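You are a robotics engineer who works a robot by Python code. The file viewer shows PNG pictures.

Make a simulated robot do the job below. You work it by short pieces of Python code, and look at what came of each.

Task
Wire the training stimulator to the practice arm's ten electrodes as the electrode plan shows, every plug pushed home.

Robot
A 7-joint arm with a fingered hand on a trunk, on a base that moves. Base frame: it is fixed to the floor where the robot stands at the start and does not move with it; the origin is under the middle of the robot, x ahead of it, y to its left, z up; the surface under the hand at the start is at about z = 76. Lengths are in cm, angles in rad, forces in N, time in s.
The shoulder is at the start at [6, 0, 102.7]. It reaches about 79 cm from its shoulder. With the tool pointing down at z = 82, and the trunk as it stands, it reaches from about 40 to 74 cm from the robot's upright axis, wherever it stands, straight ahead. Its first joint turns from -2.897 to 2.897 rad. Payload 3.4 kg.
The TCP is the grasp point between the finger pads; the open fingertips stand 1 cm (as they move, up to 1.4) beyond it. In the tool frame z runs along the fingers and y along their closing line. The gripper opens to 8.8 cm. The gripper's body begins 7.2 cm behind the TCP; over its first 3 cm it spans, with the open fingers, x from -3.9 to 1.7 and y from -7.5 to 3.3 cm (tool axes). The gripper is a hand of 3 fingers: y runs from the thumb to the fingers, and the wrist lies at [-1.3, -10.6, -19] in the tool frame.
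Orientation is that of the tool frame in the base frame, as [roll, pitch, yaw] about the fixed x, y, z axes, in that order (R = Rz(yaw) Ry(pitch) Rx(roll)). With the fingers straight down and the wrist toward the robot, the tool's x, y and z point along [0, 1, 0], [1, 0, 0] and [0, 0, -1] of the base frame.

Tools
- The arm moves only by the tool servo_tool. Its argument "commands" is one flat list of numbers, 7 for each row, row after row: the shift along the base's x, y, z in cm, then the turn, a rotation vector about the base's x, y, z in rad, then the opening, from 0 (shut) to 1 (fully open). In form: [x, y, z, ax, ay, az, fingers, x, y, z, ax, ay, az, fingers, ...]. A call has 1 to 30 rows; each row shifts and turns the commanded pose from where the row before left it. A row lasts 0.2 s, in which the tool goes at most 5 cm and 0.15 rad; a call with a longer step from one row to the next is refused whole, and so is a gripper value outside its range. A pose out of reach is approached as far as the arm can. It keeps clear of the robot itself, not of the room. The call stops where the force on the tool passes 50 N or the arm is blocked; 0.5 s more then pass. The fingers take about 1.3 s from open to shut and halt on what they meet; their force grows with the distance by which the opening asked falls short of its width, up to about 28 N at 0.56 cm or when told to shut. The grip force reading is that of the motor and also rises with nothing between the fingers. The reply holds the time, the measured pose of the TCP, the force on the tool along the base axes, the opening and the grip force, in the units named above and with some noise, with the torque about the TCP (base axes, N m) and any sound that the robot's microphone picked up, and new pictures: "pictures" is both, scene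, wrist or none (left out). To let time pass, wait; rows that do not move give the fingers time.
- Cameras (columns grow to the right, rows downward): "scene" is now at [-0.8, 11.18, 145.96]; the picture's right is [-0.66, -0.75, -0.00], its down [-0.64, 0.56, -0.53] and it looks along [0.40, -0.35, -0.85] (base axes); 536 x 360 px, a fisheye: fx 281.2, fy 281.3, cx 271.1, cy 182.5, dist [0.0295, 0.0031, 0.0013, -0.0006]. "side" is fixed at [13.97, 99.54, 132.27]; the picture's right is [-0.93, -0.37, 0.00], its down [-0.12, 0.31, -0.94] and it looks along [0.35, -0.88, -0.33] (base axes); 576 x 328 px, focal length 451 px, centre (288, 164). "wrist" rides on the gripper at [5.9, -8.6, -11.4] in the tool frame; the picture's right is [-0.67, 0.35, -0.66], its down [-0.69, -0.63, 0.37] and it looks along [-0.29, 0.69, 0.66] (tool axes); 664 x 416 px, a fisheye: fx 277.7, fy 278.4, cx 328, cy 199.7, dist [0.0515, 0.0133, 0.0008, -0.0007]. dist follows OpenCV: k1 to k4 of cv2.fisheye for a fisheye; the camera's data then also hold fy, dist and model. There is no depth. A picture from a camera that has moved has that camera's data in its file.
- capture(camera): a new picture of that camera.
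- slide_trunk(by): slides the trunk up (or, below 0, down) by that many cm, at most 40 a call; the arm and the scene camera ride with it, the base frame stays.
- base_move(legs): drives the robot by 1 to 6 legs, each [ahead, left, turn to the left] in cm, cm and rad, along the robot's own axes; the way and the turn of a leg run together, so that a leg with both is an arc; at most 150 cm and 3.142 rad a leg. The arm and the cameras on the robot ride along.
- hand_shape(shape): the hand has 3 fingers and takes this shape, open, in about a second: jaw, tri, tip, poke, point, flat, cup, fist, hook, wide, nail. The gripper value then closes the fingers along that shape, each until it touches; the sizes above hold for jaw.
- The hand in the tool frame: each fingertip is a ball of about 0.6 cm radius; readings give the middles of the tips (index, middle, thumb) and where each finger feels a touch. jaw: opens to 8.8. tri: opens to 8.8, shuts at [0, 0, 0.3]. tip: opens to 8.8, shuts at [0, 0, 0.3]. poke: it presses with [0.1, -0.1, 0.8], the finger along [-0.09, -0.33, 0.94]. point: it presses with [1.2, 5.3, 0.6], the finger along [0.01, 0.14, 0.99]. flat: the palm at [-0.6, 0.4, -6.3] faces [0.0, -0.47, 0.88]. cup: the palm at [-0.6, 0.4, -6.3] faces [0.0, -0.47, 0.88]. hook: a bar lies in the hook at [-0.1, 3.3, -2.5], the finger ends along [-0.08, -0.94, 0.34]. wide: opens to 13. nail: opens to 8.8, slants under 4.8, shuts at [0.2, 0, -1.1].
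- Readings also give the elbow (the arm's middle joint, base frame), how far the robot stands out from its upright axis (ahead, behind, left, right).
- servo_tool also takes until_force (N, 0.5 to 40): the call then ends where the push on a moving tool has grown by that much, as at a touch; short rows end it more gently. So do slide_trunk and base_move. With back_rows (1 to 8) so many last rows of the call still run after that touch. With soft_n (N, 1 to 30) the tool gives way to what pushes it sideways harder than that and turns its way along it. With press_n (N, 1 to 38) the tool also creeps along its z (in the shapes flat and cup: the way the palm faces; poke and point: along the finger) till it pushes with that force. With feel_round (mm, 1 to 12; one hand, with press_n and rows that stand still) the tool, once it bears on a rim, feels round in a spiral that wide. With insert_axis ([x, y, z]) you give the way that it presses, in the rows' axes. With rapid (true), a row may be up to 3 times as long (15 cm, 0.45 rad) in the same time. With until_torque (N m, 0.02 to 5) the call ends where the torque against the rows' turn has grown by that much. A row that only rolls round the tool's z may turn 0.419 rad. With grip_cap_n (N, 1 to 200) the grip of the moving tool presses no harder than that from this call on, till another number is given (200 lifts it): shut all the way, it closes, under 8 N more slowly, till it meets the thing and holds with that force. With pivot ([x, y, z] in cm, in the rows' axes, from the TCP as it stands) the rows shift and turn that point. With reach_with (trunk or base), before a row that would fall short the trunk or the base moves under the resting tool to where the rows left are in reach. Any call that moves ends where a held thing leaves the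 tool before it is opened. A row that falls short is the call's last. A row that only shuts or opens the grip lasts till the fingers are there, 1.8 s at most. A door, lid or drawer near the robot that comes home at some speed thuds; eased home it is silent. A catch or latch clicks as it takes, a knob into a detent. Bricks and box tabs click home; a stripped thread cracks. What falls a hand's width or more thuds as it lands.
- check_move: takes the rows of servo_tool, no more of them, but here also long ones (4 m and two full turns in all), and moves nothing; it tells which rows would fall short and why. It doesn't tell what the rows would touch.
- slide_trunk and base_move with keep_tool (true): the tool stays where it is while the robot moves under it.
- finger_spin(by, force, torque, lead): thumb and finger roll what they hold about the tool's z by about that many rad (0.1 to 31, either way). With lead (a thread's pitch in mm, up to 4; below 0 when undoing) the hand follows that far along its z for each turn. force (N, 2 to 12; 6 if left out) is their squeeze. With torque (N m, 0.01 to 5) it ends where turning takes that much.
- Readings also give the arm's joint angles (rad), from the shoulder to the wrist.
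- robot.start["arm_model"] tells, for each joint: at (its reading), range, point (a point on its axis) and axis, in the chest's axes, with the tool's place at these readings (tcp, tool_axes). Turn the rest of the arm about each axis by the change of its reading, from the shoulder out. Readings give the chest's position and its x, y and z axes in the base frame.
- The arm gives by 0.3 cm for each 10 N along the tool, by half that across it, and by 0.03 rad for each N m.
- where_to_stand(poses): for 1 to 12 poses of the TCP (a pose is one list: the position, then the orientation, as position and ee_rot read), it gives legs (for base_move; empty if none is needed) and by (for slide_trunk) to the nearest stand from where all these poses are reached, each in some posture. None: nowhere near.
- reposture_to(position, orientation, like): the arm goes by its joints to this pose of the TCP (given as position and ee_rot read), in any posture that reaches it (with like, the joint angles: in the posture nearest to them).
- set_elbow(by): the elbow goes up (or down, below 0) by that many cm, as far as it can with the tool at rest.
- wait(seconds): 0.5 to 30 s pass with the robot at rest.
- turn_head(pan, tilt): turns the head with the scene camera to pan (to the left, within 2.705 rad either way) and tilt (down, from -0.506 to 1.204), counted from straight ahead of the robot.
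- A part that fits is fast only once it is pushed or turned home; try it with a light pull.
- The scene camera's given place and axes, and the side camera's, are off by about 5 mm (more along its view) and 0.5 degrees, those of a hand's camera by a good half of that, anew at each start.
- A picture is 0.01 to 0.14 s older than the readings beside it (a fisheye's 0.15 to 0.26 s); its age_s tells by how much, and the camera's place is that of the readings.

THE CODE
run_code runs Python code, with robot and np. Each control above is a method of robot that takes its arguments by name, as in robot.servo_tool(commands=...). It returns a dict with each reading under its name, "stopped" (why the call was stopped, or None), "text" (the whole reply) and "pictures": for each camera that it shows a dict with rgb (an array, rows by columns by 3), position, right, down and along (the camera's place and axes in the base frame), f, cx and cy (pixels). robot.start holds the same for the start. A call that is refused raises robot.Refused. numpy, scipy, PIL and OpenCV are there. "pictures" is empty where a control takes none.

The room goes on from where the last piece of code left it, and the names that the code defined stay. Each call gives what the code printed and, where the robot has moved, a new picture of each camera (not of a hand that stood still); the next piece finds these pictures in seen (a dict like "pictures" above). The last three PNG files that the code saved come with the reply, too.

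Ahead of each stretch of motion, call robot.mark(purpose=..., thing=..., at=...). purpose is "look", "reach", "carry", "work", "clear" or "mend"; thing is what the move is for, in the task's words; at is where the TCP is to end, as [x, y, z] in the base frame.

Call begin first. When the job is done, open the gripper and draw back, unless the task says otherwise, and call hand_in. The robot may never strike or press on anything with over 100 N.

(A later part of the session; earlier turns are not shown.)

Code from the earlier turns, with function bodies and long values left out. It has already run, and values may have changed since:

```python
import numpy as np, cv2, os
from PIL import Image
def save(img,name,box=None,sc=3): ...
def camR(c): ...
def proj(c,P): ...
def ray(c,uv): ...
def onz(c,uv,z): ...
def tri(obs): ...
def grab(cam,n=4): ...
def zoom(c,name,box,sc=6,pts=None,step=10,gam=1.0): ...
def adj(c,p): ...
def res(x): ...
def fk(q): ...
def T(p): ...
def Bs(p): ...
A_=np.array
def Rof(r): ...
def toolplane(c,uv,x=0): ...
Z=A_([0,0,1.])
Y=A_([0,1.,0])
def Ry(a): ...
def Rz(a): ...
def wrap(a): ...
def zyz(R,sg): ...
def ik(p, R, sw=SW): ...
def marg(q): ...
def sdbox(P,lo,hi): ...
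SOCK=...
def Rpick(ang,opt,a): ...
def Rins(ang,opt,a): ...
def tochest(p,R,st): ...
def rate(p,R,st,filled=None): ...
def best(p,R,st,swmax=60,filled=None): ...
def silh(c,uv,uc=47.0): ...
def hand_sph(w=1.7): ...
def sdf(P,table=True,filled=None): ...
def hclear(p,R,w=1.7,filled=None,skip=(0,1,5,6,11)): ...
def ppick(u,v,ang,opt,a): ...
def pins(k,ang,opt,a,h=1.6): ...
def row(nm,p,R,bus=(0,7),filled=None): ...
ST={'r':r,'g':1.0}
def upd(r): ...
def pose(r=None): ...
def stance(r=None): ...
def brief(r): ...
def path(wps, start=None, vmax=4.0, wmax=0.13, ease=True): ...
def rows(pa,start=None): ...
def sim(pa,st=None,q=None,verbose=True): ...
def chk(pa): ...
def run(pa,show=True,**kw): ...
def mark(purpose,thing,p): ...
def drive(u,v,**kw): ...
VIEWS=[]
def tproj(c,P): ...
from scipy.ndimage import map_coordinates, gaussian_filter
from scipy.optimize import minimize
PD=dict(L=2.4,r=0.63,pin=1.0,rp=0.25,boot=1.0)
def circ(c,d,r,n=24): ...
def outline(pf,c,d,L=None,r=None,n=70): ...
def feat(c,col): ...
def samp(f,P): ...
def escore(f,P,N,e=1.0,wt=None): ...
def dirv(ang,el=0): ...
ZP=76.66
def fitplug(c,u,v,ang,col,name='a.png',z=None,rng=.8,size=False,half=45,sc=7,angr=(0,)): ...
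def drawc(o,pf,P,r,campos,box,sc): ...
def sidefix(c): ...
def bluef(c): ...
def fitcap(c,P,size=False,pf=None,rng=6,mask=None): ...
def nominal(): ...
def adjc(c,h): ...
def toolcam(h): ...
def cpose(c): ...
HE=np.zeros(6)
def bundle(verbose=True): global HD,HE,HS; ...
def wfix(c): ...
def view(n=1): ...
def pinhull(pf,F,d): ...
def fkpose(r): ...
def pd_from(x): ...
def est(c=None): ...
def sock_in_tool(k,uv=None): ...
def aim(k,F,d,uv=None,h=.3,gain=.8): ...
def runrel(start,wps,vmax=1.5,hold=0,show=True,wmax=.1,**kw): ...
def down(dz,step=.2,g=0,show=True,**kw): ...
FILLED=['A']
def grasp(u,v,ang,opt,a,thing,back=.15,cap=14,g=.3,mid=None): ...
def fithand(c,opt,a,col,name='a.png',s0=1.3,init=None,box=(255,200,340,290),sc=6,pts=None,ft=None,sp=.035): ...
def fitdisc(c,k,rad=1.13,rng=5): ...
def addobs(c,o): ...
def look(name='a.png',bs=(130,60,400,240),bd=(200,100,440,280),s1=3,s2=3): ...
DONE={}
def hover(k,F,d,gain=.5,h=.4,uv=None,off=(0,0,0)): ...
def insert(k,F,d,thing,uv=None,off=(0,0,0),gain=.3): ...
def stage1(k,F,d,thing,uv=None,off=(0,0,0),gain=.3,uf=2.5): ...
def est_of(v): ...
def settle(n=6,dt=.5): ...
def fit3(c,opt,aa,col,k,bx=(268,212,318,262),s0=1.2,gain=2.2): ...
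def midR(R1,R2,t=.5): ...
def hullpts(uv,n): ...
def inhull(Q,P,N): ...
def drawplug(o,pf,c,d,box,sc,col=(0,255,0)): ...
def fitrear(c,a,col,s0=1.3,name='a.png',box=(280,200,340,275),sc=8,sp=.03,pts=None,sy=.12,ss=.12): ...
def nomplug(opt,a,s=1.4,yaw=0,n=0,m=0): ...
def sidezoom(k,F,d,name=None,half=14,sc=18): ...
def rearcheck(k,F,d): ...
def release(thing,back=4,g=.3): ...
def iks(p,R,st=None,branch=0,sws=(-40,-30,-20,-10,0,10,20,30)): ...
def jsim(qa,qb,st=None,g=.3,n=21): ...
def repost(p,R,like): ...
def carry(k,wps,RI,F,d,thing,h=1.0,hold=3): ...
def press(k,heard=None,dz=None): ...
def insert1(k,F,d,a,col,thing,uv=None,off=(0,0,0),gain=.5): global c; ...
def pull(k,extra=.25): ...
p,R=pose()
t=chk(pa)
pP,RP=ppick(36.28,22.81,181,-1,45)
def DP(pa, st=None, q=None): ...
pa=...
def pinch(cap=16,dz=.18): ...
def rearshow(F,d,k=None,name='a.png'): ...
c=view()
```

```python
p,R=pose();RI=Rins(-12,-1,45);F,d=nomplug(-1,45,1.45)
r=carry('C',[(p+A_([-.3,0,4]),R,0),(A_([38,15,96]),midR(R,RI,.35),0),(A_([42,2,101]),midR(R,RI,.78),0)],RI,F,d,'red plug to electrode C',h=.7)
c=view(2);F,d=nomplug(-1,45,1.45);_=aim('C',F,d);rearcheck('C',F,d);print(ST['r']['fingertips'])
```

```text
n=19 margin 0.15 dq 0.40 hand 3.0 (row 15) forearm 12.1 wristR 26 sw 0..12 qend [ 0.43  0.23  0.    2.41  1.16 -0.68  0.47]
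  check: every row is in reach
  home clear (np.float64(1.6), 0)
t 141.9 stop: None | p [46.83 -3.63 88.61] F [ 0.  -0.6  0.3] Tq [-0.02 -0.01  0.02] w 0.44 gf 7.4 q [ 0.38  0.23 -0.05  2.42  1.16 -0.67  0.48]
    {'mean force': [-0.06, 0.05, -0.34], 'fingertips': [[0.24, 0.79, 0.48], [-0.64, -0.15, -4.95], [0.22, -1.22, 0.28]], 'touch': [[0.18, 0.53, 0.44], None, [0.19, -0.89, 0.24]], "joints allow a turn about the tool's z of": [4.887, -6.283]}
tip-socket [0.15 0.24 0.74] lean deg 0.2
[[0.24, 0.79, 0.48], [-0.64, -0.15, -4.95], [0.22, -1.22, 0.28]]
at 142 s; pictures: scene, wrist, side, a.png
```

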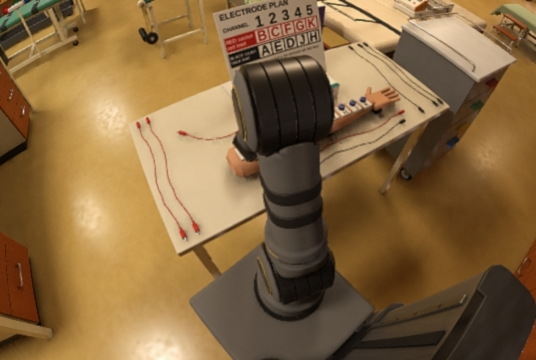

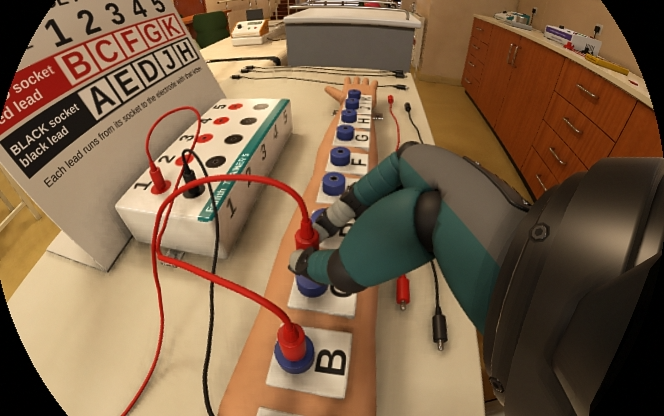

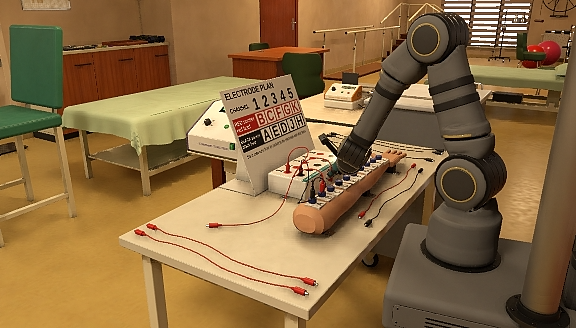

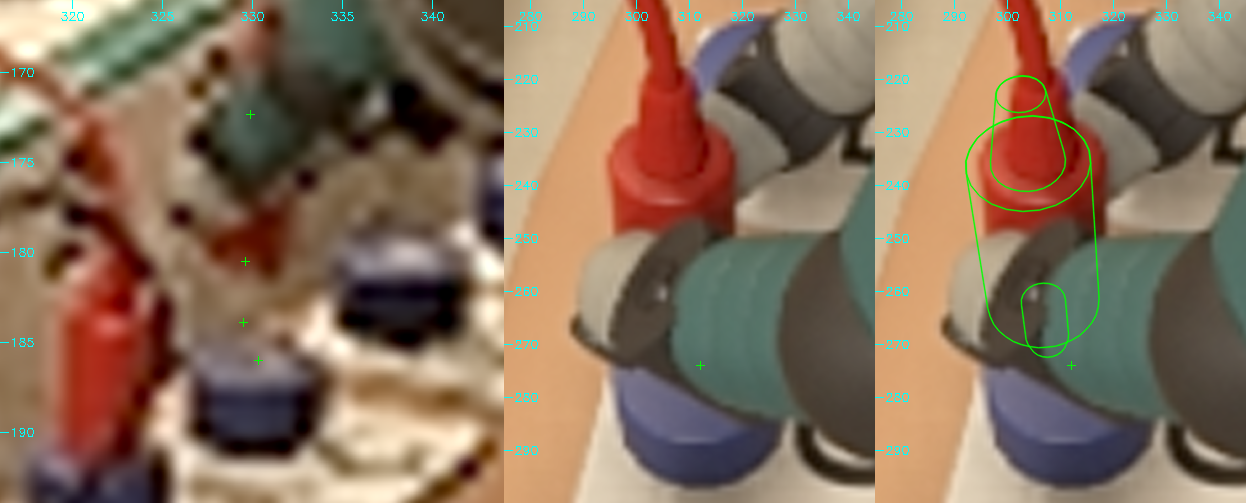

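```python
def fitrear(c,a,col,s0=1.4,name='a.png',box=(280,205,340,300),sc=6,sp=.03,k=None,sy=.1,ss=.15):
    tc=toolcam(HE);pf=lambda P:proj(tc,P);im=np.asarray(c['rgb'],float)
    ft=A_(ST['r']['fingertips']);g0=(ft[0]+ft[2])/2
    th=pf(A_([ft[2],ft[2]+[0,-.45,-1.3],[.3,-1.9,-3.9]]));thr=A_([13.5,19,24]);pit0=np.radians(180-a)
    lab=cv2.cvtColor((im/255).astype(np.float32),cv2.COLOR_RGB2LAB);lg=np.log(im.mean(-1)+8)
    def geo(x):
        d=pd_from(x[:2]);n=np.cross(Y,d);n/=np.linalg.norm(n);m=np.cross(d,n);g=g0+n*x[3]+m*x[4];return g+d*x[2],d
    def vis(P):
        dd=np.min([np.linalg.norm(P-(th[i]*(1-t)+th[i+1]*t),axis=1)-(thr[i]*(1-t)+thr[i+1]*t) for i in(0,1) for t in(0,.33,.66,1)],0);return np.clip(dd/2,0,1)
    def cost(x,L,f,g,e):
        F,d=geo(x);B=F-d*PD['L'];P,N=outline(pf,F-d*PD['L']/2,d,n=90)
        Pb,Nb=hullpts(pf(np.vstack([circ(B,d,PD['b0']),circ(B-d*PD['boot'],d,PD['b1'])])),50);Pr,Nr=hullpts(pf(circ(B,d,PD['r']-.02)),50)
        E=pf(B-d*PD['boot'])[0];ax=E-pf(B)[0];ax/=np.linalg.norm(ax)
        cd=lambda P,N:np.sqrt(sum((samp(L[k],P-e*N)-samp(L[k],P+e*N))**2 for k in range(3)))
        sil=lambda P,N:np.tanh(cd(P,N)/18)*.3+1.0*(samp(f,P-e*N)-samp(f,P+e*N))
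        gr=lambda P,N:np.abs(np.tanh((samp(g,P-e*N)-samp(g,P+e*N))/.2))
        ib=inhull(Pb,P,N);endw=np.clip(1-(Nb@ax-.75)*6,0,1)
        sc_=(vis(P)*(1-inhull(P,Pb,Nb))*sil(P,N)).sum()+.7*((1-ib)*endw*sil(Pb,Nb)).sum()+.35*(vis(Pb)*ib*endw*gr(Pb,Nb)).sum()+.35*(vis(Pr)*np.clip(-(Nr@ax)*3-.6,0,1)*gr(Pr,Nr)).sum()
        pr=((x[0]-pit0)/sp)**2+(x[1]/sy)**2+((x[2]-s0)/ss)**2+(x[3]/.15)**2+((x[4]-.03)/.07)**2
        return -sc_+.6*pr
    f0=np.clip(((im[...,0]-im[...,1])/(im[...,0]+im[...,1]+15)-.2)/.25,0,1) if col=='r' else np.clip((120-im.max(-1))/50,0,1)
    lv=[([gaussian_filter(lab[...,j],sg) for j in range(3)],gaussian_filter(f0,sg),gaussian_filter(lg,sg),e) for sg,e in((1.1,1.7),(.5,1))];outs=[]
    for x in [A_([pit0,dy,s0,dn,0]) for dy in(-.1,0,.1) for dn in(-.12,.08)]:
        for L,f,g,e in lv:
            o=minimize(cost,x,args=(L,f,g,e),method='Nelder-Mead',options=dict(initial_simplex=np.vstack([x,x+np.diag([.04,.08,.1,.1,.08])*e/2]),xatol=3e-3,fatol=1e-2));x=o.x
        outs.append((o.fun,x))
    outs.sort(key=lambda t:t[0]);x=outs[0][1];F,d=geo(x)
    o0=zoom(c,None,box,sc,gam=.65);o=o0.copy();drawplug(o,pf,F-d*PD['L']/2,d,box,sc)
    if k:
        p,R=est(VIEWS[-1]);cv2.polylines(o,[np.round((pf((circ(SOCK[k],Z,1.25 if k[0] in'rb' else 1.0,40)-p)@R)-A_(box[:2]))*sc*16).astype(np.int32)],True,(255,255,0),1,cv2.LINE_AA,4)
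    ST['img']=np.hstack([o0,o])
    if name:Image.fromarray(ST['img']).save(name)
    print('rear pitch %.1f yaw %.1f s %.2f n %.2f m %.2f'%(180-np.degrees(x[0]),np.degrees(x[1]),*x[2:]),'tip',(F+d*PD['pin']).round(2),'score/yaw',[(round(-float(t[0])),round(float(np.degrees(t[1][1])))) for t in outs])
    return F,d
F,d=fitrear(c,45,'r',s0=1.45,k='C',sc=8);_=aim('C',F,d)
```

```text
rear pitch 45.6 yaw -3.2 s 1.40 n -0.09 m 0.04 tip [-1.48 -0.31  2.  ] score/yaw [(49, -3), (48, -3), (48, -3), (48, -3), (48, -3), (48, -3)]
tip-socket [0.11 0.35 0.79] lean deg 3.4
at 142 s; pictures: a.png
```

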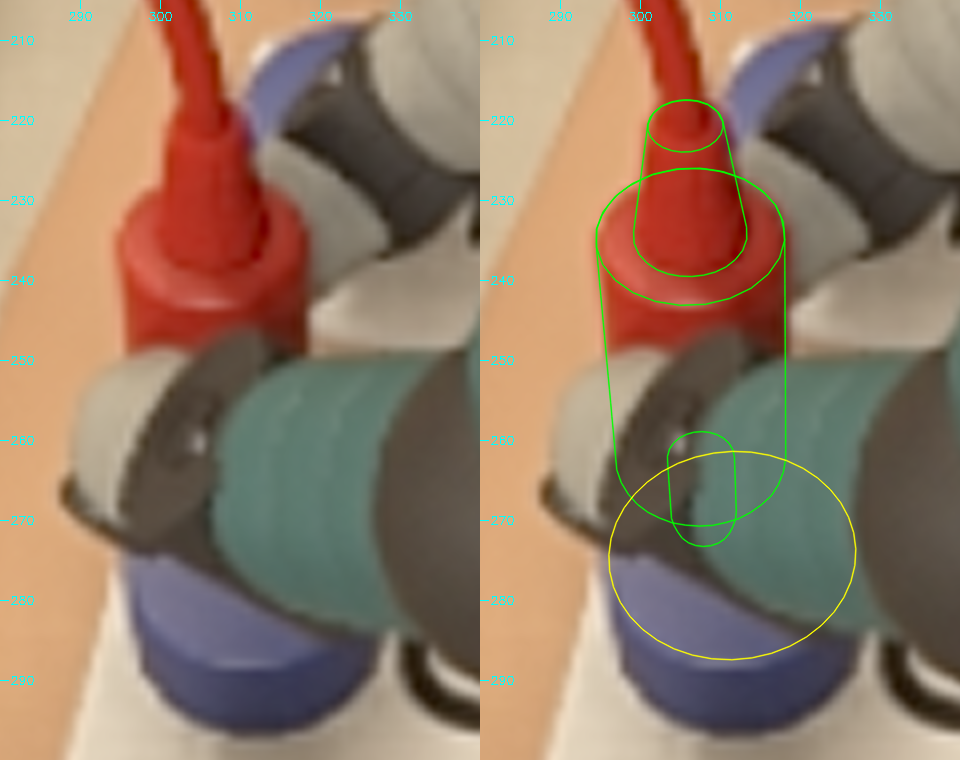

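```python
def insert2(k,F,d,a,col,thing,uv=None,off=(0,0,0),gain=.5):
    global c
    dep=stage1(k,F,d,thing,uv=uv,off=off,gain=gain);ok=False
    c=view(1);F2,d2=fitrear(c,a,col,s0=1.4,k=k,sc=5);ch=np.degrees(np.arccos(min(1,d@d2)));print('change of lean %.1f'%ch)
    if dep>.2 and ch<7:
        ok=press(k,ST['r'].get('heard'));c=view(1);Image.fromarray(np.hstack([ST['img'],zoom(c,None,(280,205,340,300),5,gam=.65)])).save('a.png')
    return ok
ok=insert2('C',F,d,45,'r','red plug into electrode C')
```

```text
tip-socket [0.11 0.35 0.79] lean deg 3.4
stage1 depth 0.41 F [-0.3 -0.4 -0.9] None stopped xy err [ 0.01 -0.21] tip shift [[-0.18, 0.03, 0.05], [-0.07, 0.02, -0.05]]
rear pitch 45.3 yaw -5.7 s 1.31 n -0.00 m 0.04 tip [-1.49 -0.38  1.98] score/yaw [(53, -6), (53, -6), (53, -6), (53, -6), (53, -5), (53, -5)]
change of lean 2.5
stage2 depth 0.57 F [0.2 0.  5.4] heard None gf 16.2 stopped
at 146 s; pictures: scene, wrist, side, a.png
```

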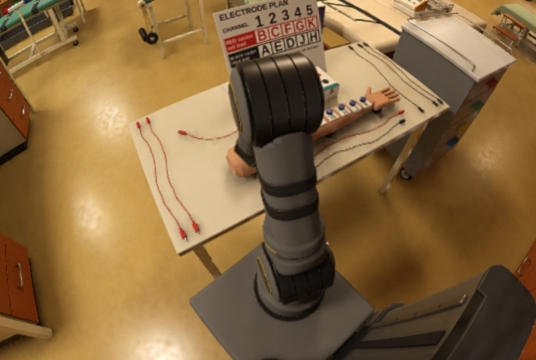

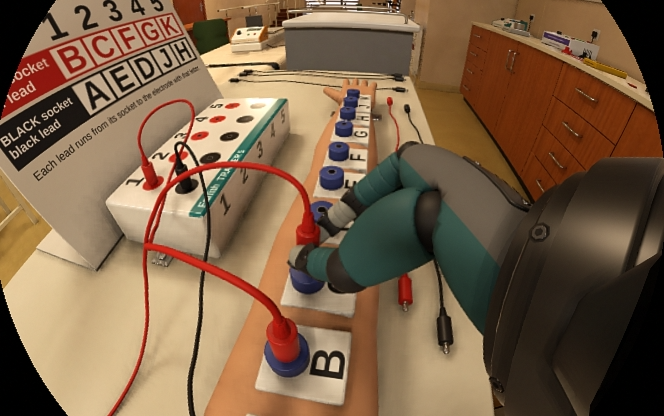

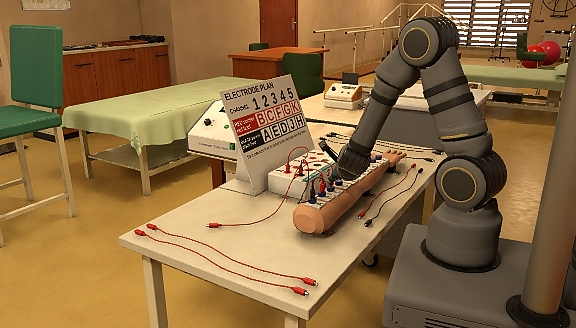

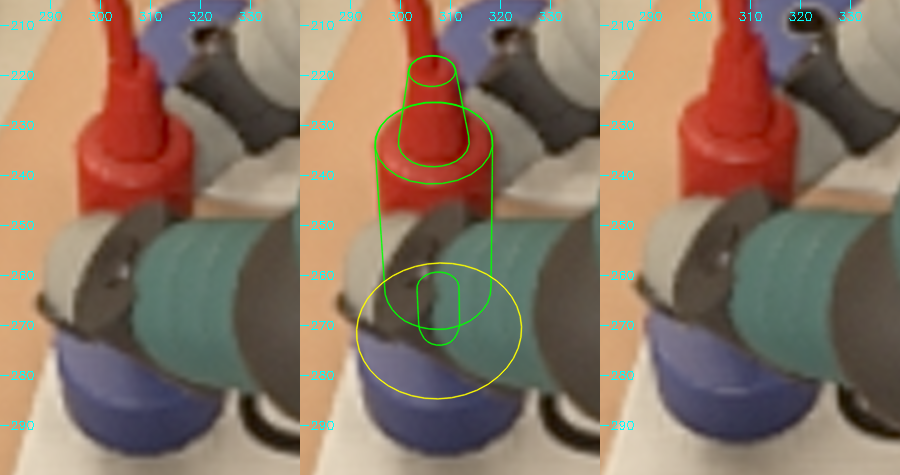

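```python
r=upd(robot.wait(seconds=.5));brief(r)
c=view(2);F,d=fitrear(c,45,'r',s0=1.25,k='C',sc=5.3,name=None,sy=.2,sp=.06);st0,p2,R2=aim('C',F,d)
p,R=st0;print('dir',(R@d).round(2),'pinch-sock',(p+R@(F-1.25*d)-SOCK['C']).round(2))
a=sidezoom('C',F,d);h=min(a.shape[0],ST['img'].shape[0]);Image.fromarray(np.hstack([a[:h],ST['img'][:h]])).save('a.png')
```

```text
t 146.5 stop: None | p [46.79 -4.14 87.15] F [-0.4 -0.3  5.8] Tq [ 0.03 -0.01 -0.03] w 0.45 gf 15.9 q [ 0.38  0.31 -0.05  2.4   1.09 -0.72  0.56]
    {'mean force': [-0.32, 0.15, 5.67], 'fingertips': [[0.06, 0.82, 0.53], [-0.64, -0.15, -4.95], [0.15, -1.2, 0.23]], 'touch': [[0.1, 0.51, 0.45], None, [0.27, -0.68, 0.17]]}
rear pitch 46.0 yaw -6.9 s 1.13 n -0.07 m 0.03 tip [-1.38 -0.41  1.82] score/yaw [(56, -7), (56, -7), (56, -7), (56, -7), (56, -7), (56, -6)]
tip-socket [-0.01 -0.06 -0.38] lean deg 5.4
dir [ 0.04  0.09 -1.  ] pinch-sock [-0.09 -0.25  1.81]
at 146 s; pictures: scene, wrist, side, a.png
```

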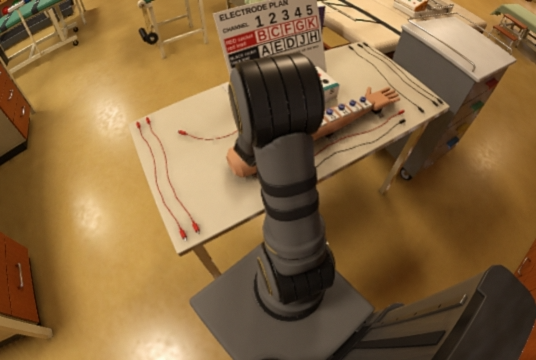

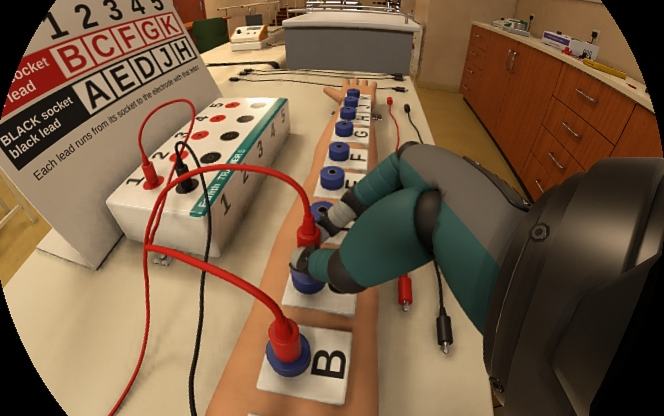

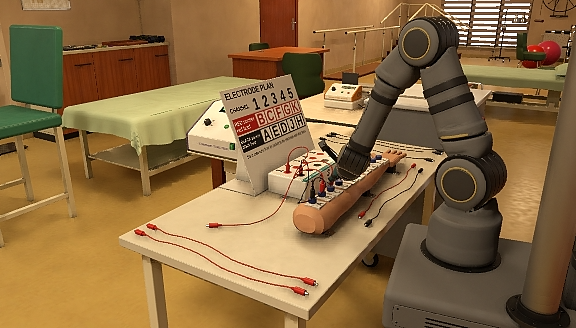

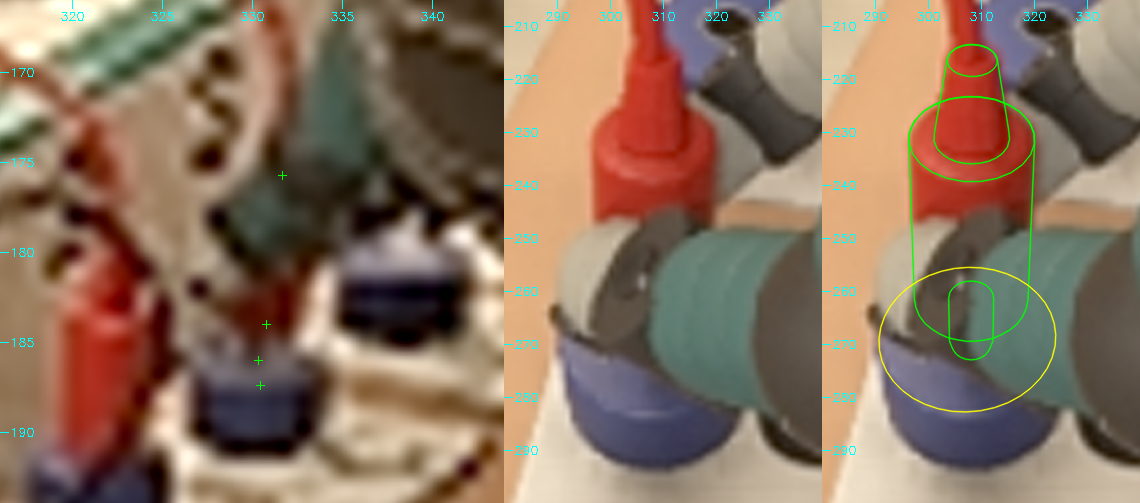

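```python
cm=(list(Bs([.045,.13,0]))+[0,0,0,0])*2+[0,0,-.18,0,0,0,0]*6
r=upd(robot.servo_tool(commands=cm,until_force=13,grip_cap_n=24));brief(r)
if r.get('heard'): pull('C')
c=view(2);F,d=fitrear(c,45,'r',s0=1.15,k='C',sc=5.3,name=None,sy=.2,sp=.06);st0,p2,R2=aim('C',F,d)
a=sidezoom('C',F,d);h=min(a.shape[0],ST['img'].shape[0]);Image.fromarray(np.hstack([a[:h],ST['img'][:h]])).save('a.png')
```

```text
t 148.4 stop: None | p [46.79 -3.85 86.7 ] F [ 1.1  1.3 16.8] Tq [-0.   -0.04  0.03] w 0.37 gf 23.7 q [ 0.37  0.34 -0.04  2.4   1.06 -0.74  0.6 ]
    {'fingertips': [[0.15, 0.77, 0.41], [-0.64, -0.15, -4.95], [-0.02, -1.01, 0.15]], 'touch': [[0.11, 0.66, 0.31], None, [0.02, -0.71, 0.18]], "joints allow a turn about the tool's z of": [5.061, -6.283], 'heard': 'snap'}
pull n=1 depth 0.83 F [ 1.2  2.  -7.1] mean [1.15, 0.36, -7.14] None
HOLDS
rear pitch 47.1 yaw 2.6 s 1.28 n 0.03 m -0.01 tip [-1.59 -0.01  1.93] score/yaw [(54, 3), (54, 3), (54, 3), (54, 3), (54, 3), (53, 3)]
tip-socket [ 0.14 -0.11 -0.85] lean deg 4.4
at 150 s; pictures: scene, wrist, side, a.png
```

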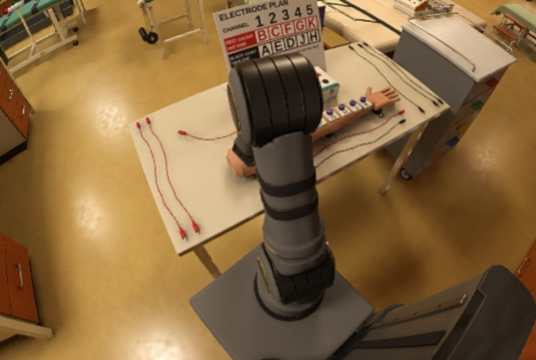

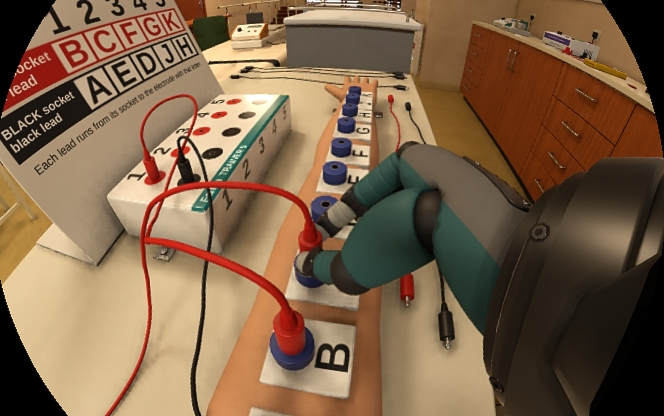

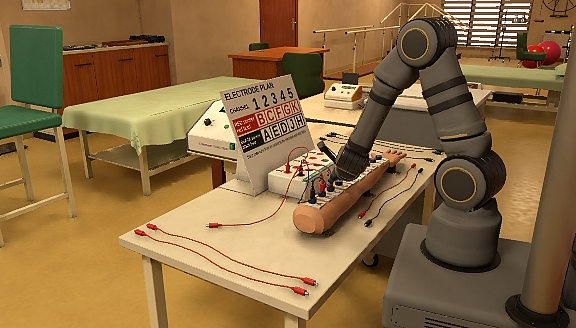

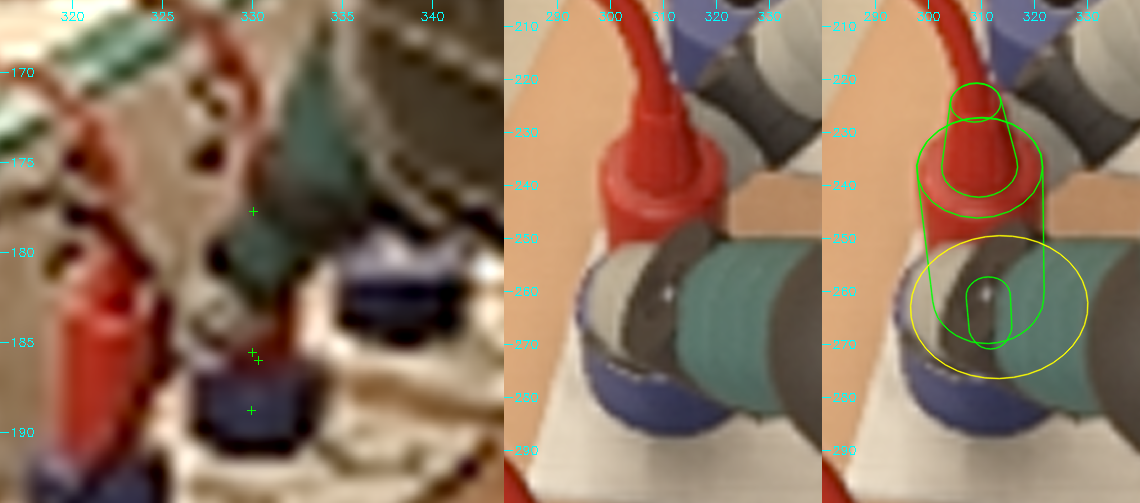

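```python
def pull(k,extra=.2,st=18):
    z0=ST['z0'];ok=False
    for i in range(3):
        fz=ST['r']['wrist_force'][2] if i==0 else f;up=max(fz,0)/st+(extra if i==0 else .25);n=max(1,int(np.ceil(up/.3)))
        r=upd(robot.servo_tool(commands=[0,0,up/n,0,0,0,0]*n+[0,0,0,0,0,0,0]*2));f=(r['wrist_force'][2]+r['mean force'][2])/2
        if f<-1.6 or r.get('heard'):break
    dep=z0-est()[0][2];print('pull n=%d depth %.2f'%(i+1,dep),'F',T(r['wrist_force']).round(1),'mean',r.get('mean force'),r.get('heard'))
    ok=f<-1.6 and not r.get('heard')
    if ok: DONE[k]=True;FILLED.append(k) if k not in FILLED else None
    print('HOLDS' if ok else 'CHECK');return ok
def sideplug(uv,ang,col,angr=(-25,0,25),name=None):
    D=adjc(grab('side',3),HD);P=T(onz(D,uv,ZP));return fitplug(D,P[0],P[1],ang,col,name=name,rng=.8,angr=angr,half=14,sc=14)
u,v,an=sideplug((214,225.5),30,'r')
release('red plug in electrode C')
p,R=pose();pP,RP=ppick(u,v,an,1,45);print(hclear(pP,RP))
pa=path([(p+A_([-.5,0,4]),R,.3),(p+A_([0,0,11]),R,.3),(A_([58,10,100]),midR(R,RP,.6),.3),(pP+Z*12-dirv(an)*5,RP,.3),(pP+Z*4.5-dirv(an)*4,RP,.3)]);pa+=pa[-1:]*2;q=sim(pa);t=chk(pa)
if t.startswith('every'):
    mark('reach','far plug of the second red lead',pP);r=run(pa);c=view()
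    uva=fitplug(c,u,v,an,'r',half=40,sc=5,name='b.png',angr=(-10,0,10));look()
```

```text
plug [70.61 18.7 ] ang 31.4 [] score 0.60
released w 2.95 None None
(np.float64(1.2), 10)
  n=18 margin 0.14 dq 0.26 hand 1.5 (row 0) forearm 7.4 wristR 27 sw 0..10 qend [ 0.33  0.81  0.24  1.78  0.69 -0.53  0.43]
  check: every row is in reach
t 156.3 stop: None | p [66.9  16.69 81.48] F [0.4 0.9 0. ] Tq [-0.06 -0.02  0.  ] w 2.86 gf 0.1 q [ 0.29  0.8   0.19  1.78  0.69 -0.51  0.46]
    {'mean force': [-0.05, 0.12, -0.05], 'fingertips': [[0.0, 1.96, 0.34], [-0.69, -0.29, -4.04], [-0.04, -1.95, 0.23]], "joints allow a turn about the tool's z of": [0.175, -6.283]}
plug [70.46 18.74] ang 36.1 [] score 0.59
at 156 s; pictures: scene, wrist, side, b.png, a.png
```

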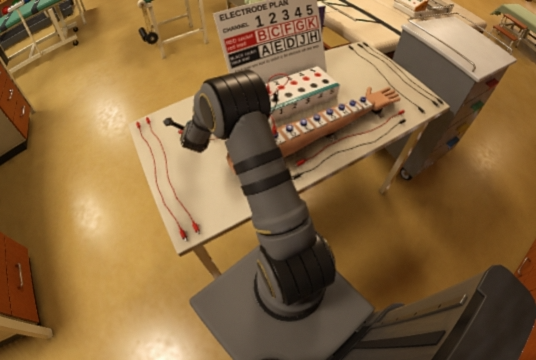

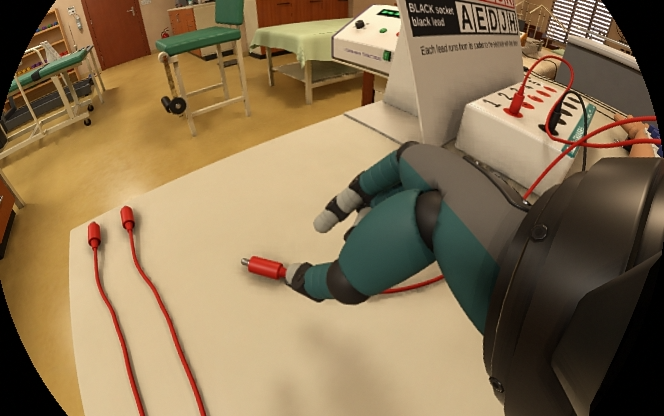

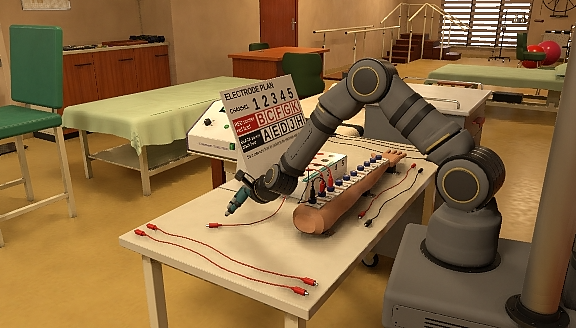

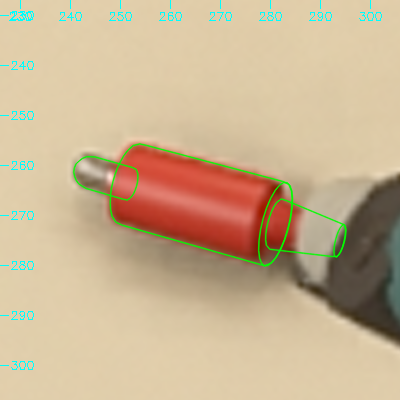

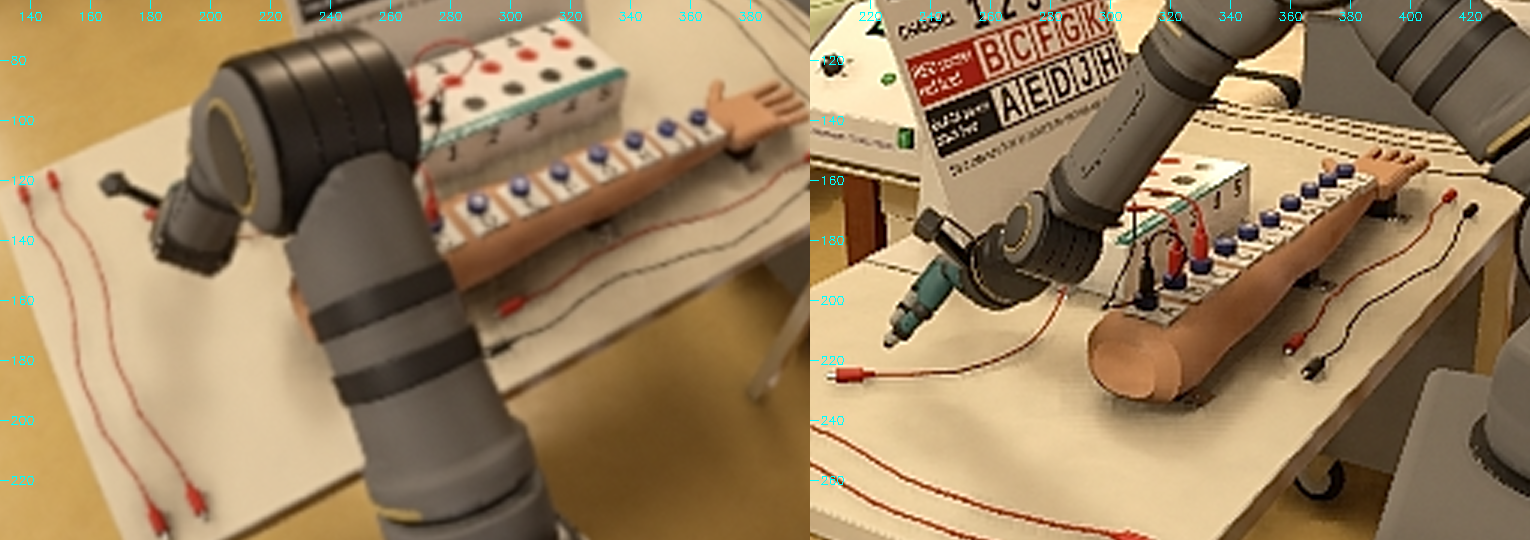

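```python
r=grasp(70.5,18.72,35,1,45,'far plug of the second red lead',back=.15,mid=(-.8,-.6,2.5))
r=pinch(dz=.25)
c=view();F,d=fithand(c,1,45,'r',s0=1.4,box=(255,205,355,295),sc=5)
ST2=(7,-5,10.05,102.65)
for ang in(-15,0,15,30):
    pp=pins('r2',ang,1,45,1.4);print('r2',ang,hclear(*pp),[best(*pp,s_)[0].round(2) if best(*pp,s_)[1] is not None else None for s_ in(ST2,(7,-10,10,102.65),(9,-10,10,102.65))])
for k,ang in(('r3',0),('r3',15),('r4',0),('r4',15)):
    pp=pins(k,ang,1,45,1.4);print(k,ang,hclear(*pp),[best(*pp,s_)[0].round(2) if best(*pp,s_)[1] is not None else None for s_ in(ST2,(7,-10,10,102.65),(9,-10,10,102.65))])
for nm,pp in(('L3n',ppick(35.95,27.8,181,1,45)),('L4n',ppick(35.95,31.8,181,1,45)),('far',ppick(73,15,80,1,40)),('F45',pins('F',45,1,40,1.4)),('F0',pins('F',0,1,40,1.4)),('G30',pins('G',30,1,40,1.4))):
    print(nm,hclear(*pp),[best(*pp,s_)[0].round(2) if best(*pp,s_)[1] is not None else None for s_ in(ST2,(7,-10,10,102.65),(9,-10,10,102.65))])
```

```text
t 158.9 stop: stopped in row 4: the force on the tool changed by as much as was asked; the commanded pose now lies on the row's line, as far along as the tool got | p [70.36 18.47 76.96] F [0.4 0.8 0.4] Tq [-0.    0.02 -0.03] w 2.65 gf 0.1 q [ 0.26  1.02  0.19  1.55  0.63 -0.48  0.45]
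    {'fingertips': [[0.0, 1.96, 0.34], [-0.69, -0.29, -4.04], [0.03, -1.98, 0.26]], 'touch': [None, None, [-0.46, -2.15, 1.02]], "joints allow a turn about the tool's z of": [0.175, -2.443], 'stopped in row 4': "the force on the tool changed by as much as was asked; the commanded pose now lies on the row's line, as far along as the tool got"}
t 160.2 stop: None | p [70.26 18.26 76.94] F [-0.1 -1.1  5.3] Tq [-0.04 -0.01 -0.04] w 0.66 gf 8.8 q [ 0.26  1.02  0.19  1.54  0.62 -0.49  0.45]
    {'fingertips': [[0.11, 1.18, 0.33], [-0.69, -0.29, -4.04], [0.1, -1.14, 0.27]], 'touch': [[-0.32, 1.18, 0.79], None, [-0.03, -0.79, 0.56]], "joints allow a turn about the tool's z of": [0.175, -2.443]}
inhand pitch 44.2 yaw -4.3 s 1.36 n -0.11 m 0.01 tip [ 1.68 -0.12  1.98] score 58
r2 -15 (np.float64(1.0), 8) [np.float64(0.97), np.float64(0.85), np.float64(0.76)]
r2 0 (np.float64(1.6), 10) [np.float64(0.91), np.float64(1.0), np.float64(0.95)]
r2 15 (np.float64(1.8), 0) [np.float64(0.68), np.float64(0.79), np.float64(0.8)]
r2 30 (np.float64(1.8), 0) [np.float64(0.35), np.float64(0.53), np.float64(0.57)]
r3 0 (np.float64(1.8), 0) [np.float64(0.82), np.float64(0.9), np.float64(0.91)]
r3 15 (np.float64(1.8), 0) [np.float64(0.54), np.float64(0.67), np.float64(0.69)]
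r4 0 (np.float64(1.8), 0) [np.float64(0.7), np.float64(0.81), np.float64(0.82)]
r4 15 (np.float64(1.8), 0) [None, np.float64(0.52), np.float64(0.57)]
L3n (np.float64(1.2), 10) [np.float64(0.86), np.float64(0.81), np.float64(0.85)]
L4n (np.float64(1.2), 10) [np.float64(0.96), np.float64(0.89), np.float64(0.94)]
far (np.float64(1.5), 10) [np.float64(0.91), np.float64(0.87), np.float64(0.97)]
F45 (np.float64(1.8), 5) [np.float64(0.39), np.float64(0.44), np.float64(0.47)]
F0 (np.float64(1.5), 5) [np.float64(0.4), np.float64(0.24), np.float64(0.18)]
G30 (np.float64(2.0), 5) [np.float64(0.41), np.float64(0.51), np.float64(0.49)]
at 160 s; pictures: scene, wrist, side, a.png
```

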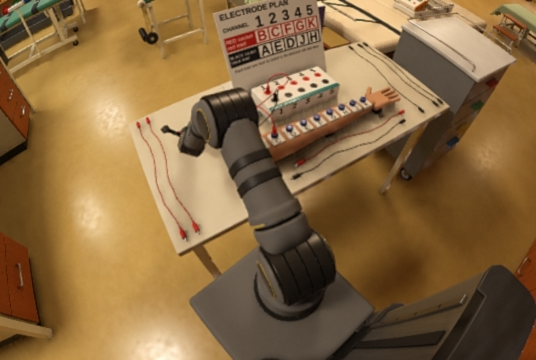

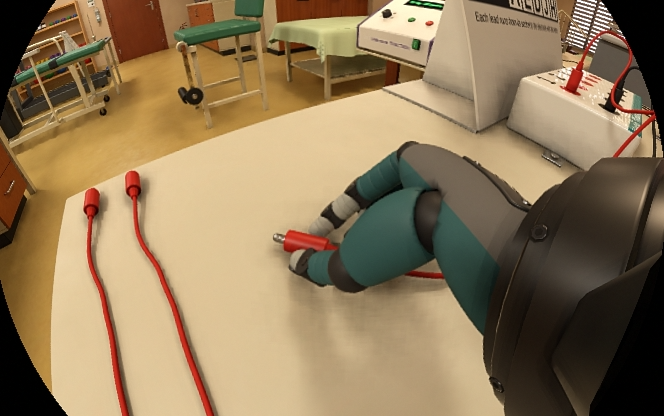

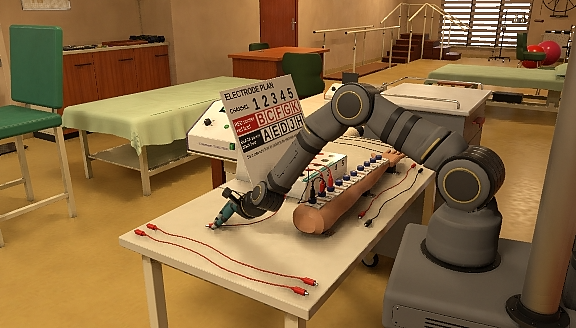

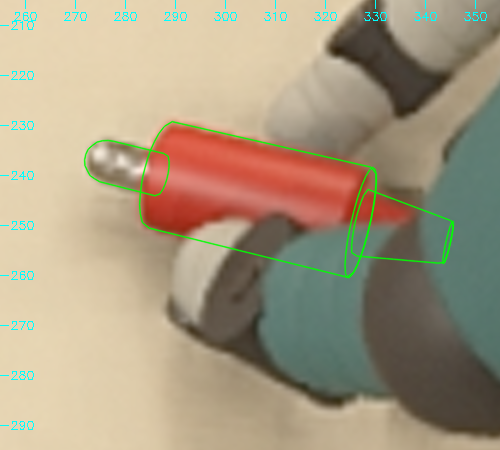

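```python
p,R=pose();RI=Rins(0,1,45);Rh=Rins(-75,1,45)
pa=[(p+Z*.25,R,0)]*2+path([(p+Z*3,R,0),(A_([65,17,91]),midR(R,Rh,.4),0),(A_([58,16,100]),Rh,0)],start=(p+Z*.25,R));q=sim(pa);t=chk(pa)
ST2=(7,-8,10.05,102.65);sh=A_([7-2.74,-8-15.33,0]);pI=SOCK['r2']+Z*1-RI@(F+d)
pa2=path([(pI+Z*8,RI,0),(pI,RI,0)],start=(A_([58,16,100])+sh,Rh));sim(pa2,st=ST2,q=q)
mark('carry','red plug to red socket 2',pI-Z*2)
r=run(pa)
c=view();F,d=fithand(c,1,45,'r',s0=1.4,box=(255,205,355,295),sc=5,name='b.png')
```

```text
n=18 margin 0.66 dq 0.30 hand 1.5 (row 0) forearm 6.7 wristR 37 sw -44..10 qend [-1.22  0.73 -1.47  1.91  0.34  0.32 -0.52]
  check: every row is in reach
  n=13 margin 0.52 dq 1.25 hand 2.4 (row 12) forearm 12.9 wristR 35 sw -38..56 qend [ 1.37  1.19  1.1   1.47 -0.02  0.67 -2.48]
t 164.4 stop: None | p [58.05 16.22 99.81] F [0.9 0.1 0.1] Tq [ 0.01  0.03 -0.03] w 1.14 gf 6.6 q [-0.15  0.21 -0.08  1.89  1.91 -0.62 -2.51]
    {'fingertips': [[0.0, 1.02, 0.3], [-0.72, -0.22, -4.88], [0.1, -0.98, 0.22]], 'touch': [[0.18, 0.73, 0.23], None, [0.16, -0.56, 0.19]], "joints allow a turn about the tool's z of": [2.443, -0.175]}
inhand pitch 44.5 yaw 1.2 s 1.42 n -0.10 m -0.00 tip [1.67 0.1  1.99] score 49
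at 164 s; pictures: scene, wrist, side, b.png
```

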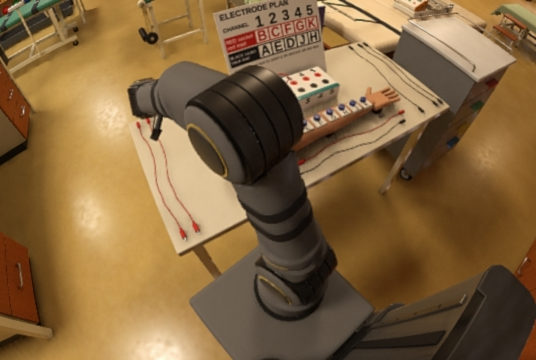

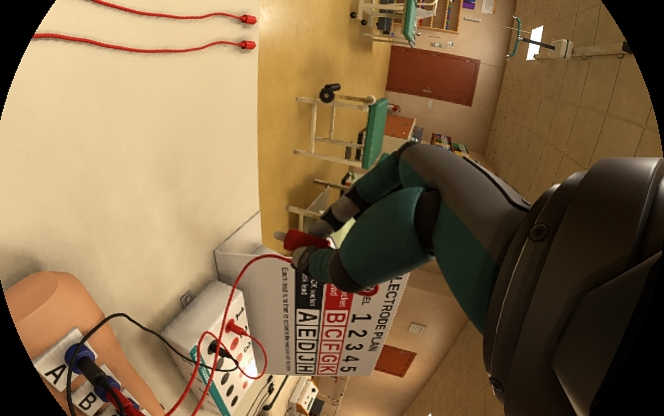

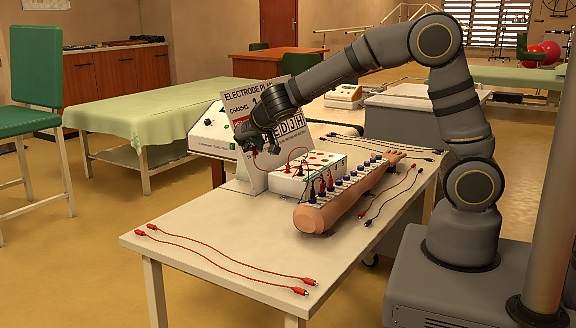

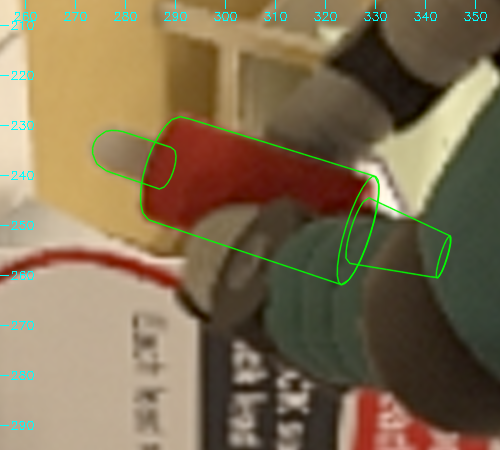

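```python
r=drive(7,-8)
p,R=pose()
for ang in(-15,0,10):
    RI=Rins(ang,1,45);pI=SOCK['r2']+Z*1-RI@(F+d*.95)
    pa=path([(pI+Z*9,RI,0),(pI,RI,0)]);print(ang,DP(pa));sim(pa);chk(pa)
look()
```

```text
t 166.4 stop: None | p [61.97 -6.55 99.82] F [-0.7 -0.   1.2] Tq [ 0.03 -0.04 -0.01] w 1.14 gf 6.9 q [-0.15  0.21 -0.08  1.89  1.91 -0.62 -2.51]
    {'fingertips': [[0.0, 1.02, 0.3], [-0.72, -0.22, -4.88], [0.1, -0.98, 0.22]], 'touch': [[0.11, 0.61, 0.28], None, [0.17, -0.6, 0.12]]}
[  6.76  -7.45   9.82 102.33] [5.09, -8.74, -0.003]
-15 (np.float64(-9.0), array([-0.28,  1.6 , -1.54,  1.65,  2.56,  1.71, -2.73]))
  n=11 margin -0.13 dq 0.66 hand 1.8 (row 10) forearm 11.9 wristR 36 sw -2..6 qend [ 0.76  0.71  0.16  1.65  1.35  0.72 -3.14]
  check: would fall short: row 5, 6 (row 5: joint 7 at its end (1 is at the shoulder); short by 2.0 cm and 0.14 rad; another posture of the arm reaches the last pose; with reach_with the robot looks for a place from which the rows are in reach)
0 (np.float64(-9.0), array([-0.11,  1.6 , -1.54,  1.43,  2.52,  1.88, -2.86]))
  n=13 margin -0.12 dq 0.73 hand 2.6 (row 12) forearm 12.8 wristR 36 sw -10..0 qend [ 0.61  0.83 -0.09  1.43  1.26  1.07 -3.12]
  check: would fall short: row 5, 6, 7, 8, 9, 10 (row 5: joint 7 at its end (1 is at the shoulder); short by 1.8 cm and 0.14 rad; another posture of the arm reaches the last pose; with reach_with the robot looks for a place from which the rows are in reach)
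10 (np.float64(-9.0), array([ 0.01,  1.6 , -1.55,  1.25,  2.49,  1.97, -2.93]))
  n=14 margin -0.10 dq 0.74 hand 2.7 (row 13) forearm 13.5 wristR 35 sw -10..0 qend [ 0.67  0.93 -0.04  1.25  1.11  1.22 -3.1 ]
  check: would fall short: row 5, 6, 7, 8, 9, 10 (row 5: joint 7 at its end (1 is at the shoulder); short by 1.5 cm and 0.122 rad; another posture of the arm reaches the last pose; with reach_with the robot looks for a place from which the rows are in reach)
at 167 s; pictures: scene, wrist, side, a.png
```

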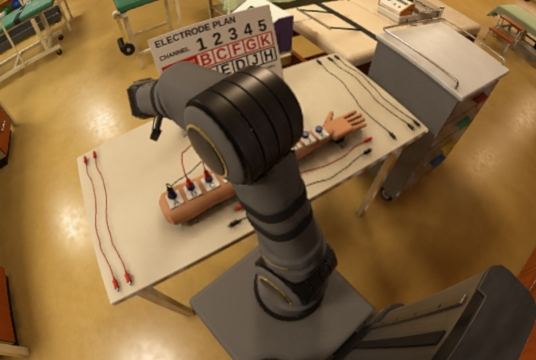

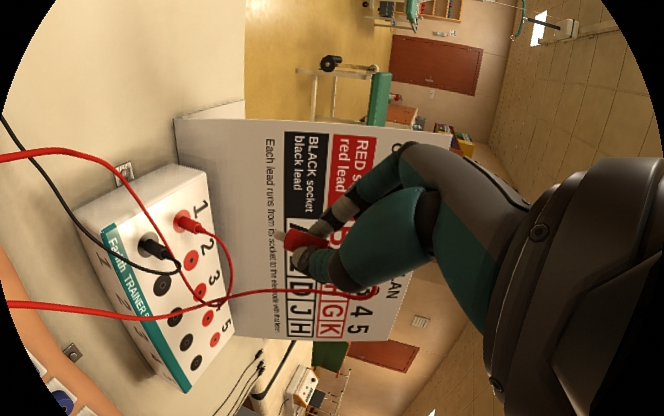

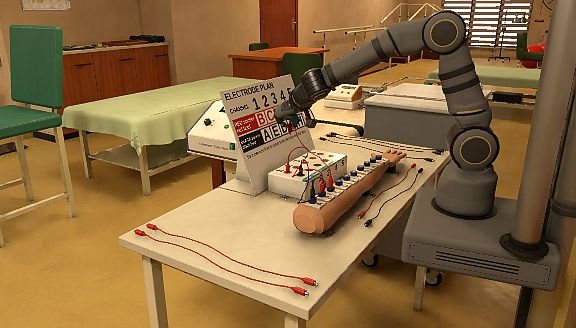

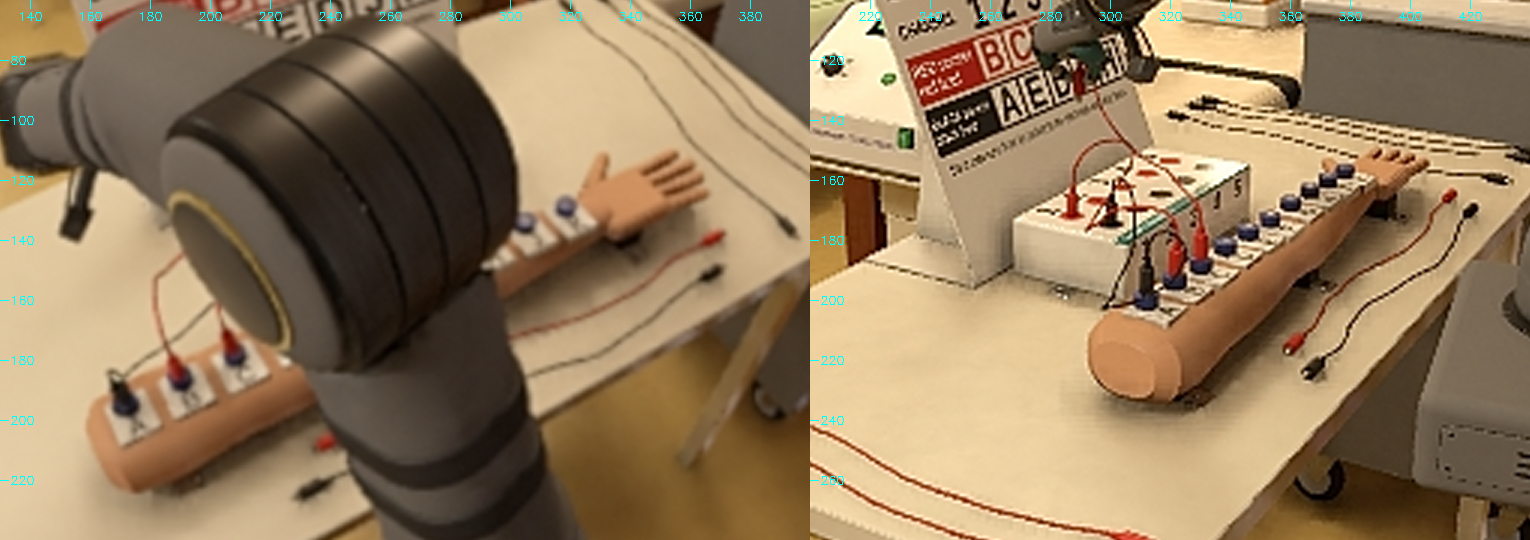

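```python
c=view(2);D=adjc(grab('side',3),HD)
zoom(c,'a.png',(90,160,280,350),5,step=20,pts=tproj(c,[SOCK['r2'],SOCK['b2'],SOCK['r3']]));zoom(D,'b.png',(275,125,340,195),12,pts=tproj(D,[SOCK['r2'],SOCK['b2'],SOCK['r3']]))
def curve3(c1,pts1,c2,poly2,zr=(76,105)):
    poly=A_(poly2,float);dense=np.vstack([np.linspace(poly[i],poly[i+1],20) for i in range(len(poly)-1)]);out=[]
    for uv in pts1:
        t=np.linspace(5,60,600);P=T(c1['position']+np.outer(t,ray(c1,uv)));P=P[(P[:,2]>zr[0])&(P[:,2]<zr[1])];e=np.linalg.norm(tproj(c2,P)[:,None]-dense[None],axis=2).min(1)
        loc=[i for i in range(1,len(e)-1) if e[i]<=e[i-1] and e[i]<e[i+1] and e[i]<1.5];print(uv,[P[i].round(1).tolist() for i in loc])
curve3(c,[(210,238),(222,248),(231,270),(226,292),(212,304),(198,298),(186,275),(172,245),(155,212),(130,185)],D,[(287.5,160),(289,154),(292,150.5),(300,147.3),(306,149),(308,155),(304,161),(297,168),(293,175)],zr=(82.5,100))
```

```text
(210, 238) [[62.0, -9.0, 92.0], [62.1, -9.1, 91.8], [67.8, -15.0, 85.8]]
(222, 248) [[64.9, -12.6, 90.2], [65.0, -12.7, 90.1], [65.1, -12.9, 90.0], [65.2, -13.0, 89.9], [65.4, -13.1, 89.7], [65.5, -13.2, 89.6], [65.6, -13.4, 89.5], [65.7, -13.5, 89.4], [65.9, -13.7, 89.2], [66.3, -14.1, 88.8], [68.1, -16.1, 87.1], [68.3, -16.3, 86.9], [68.4, -16.4, 86.7], [68.7, -16.7, 86.5], [68.9, -16.9, 86.3], [69.0, -17.1, 86.2], [69.2, -17.3, 86.0]]
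(231, 270) [[67.3, -17.9, 88.6]]
(226, 292) [[65.1, -18.9, 89.4]]
(212, 304) [[64.1, -20.7, 87.9], [64.3, -21.0, 87.7], [64.5, -21.4, 87.4], [64.7, -21.7, 87.2], [67.9, -27.2, 83.4], [68.1, -27.5, 83.2], [68.3, -27.9, 82.9]]
(198, 298) [[61.8, -16.9, 88.9], [61.9, -17.1, 88.7], [62.1, -17.4, 88.5], [62.3, -17.7, 88.3], [63.5, -19.9, 86.6], [63.7, -20.2, 86.4], [63.8, -20.5, 86.2]]
(186, 275) [[58.6, -9.4, 92.8], [64.1, -17.9, 84.9], [64.3, -18.2, 84.6]]
(172, 245) [[57.2, -5.5, 94.2], [63.9, -13.9, 84.3], [64.1, -14.1, 84.1], [64.2, -14.3, 83.8], [64.3, -14.5, 83.6], [64.5, -14.7, 83.4], [64.6, -14.8, 83.2], [64.8, -15.1, 82.9], [65.0, -15.3, 82.7]]
(155, 212) [[56.1, -2.7, 95.3]]
(130, 185) [[54.9, -0.9, 96.0], [60.7, -5.8, 85.3]]
at 167 s; pictures: a.png, b.png
```

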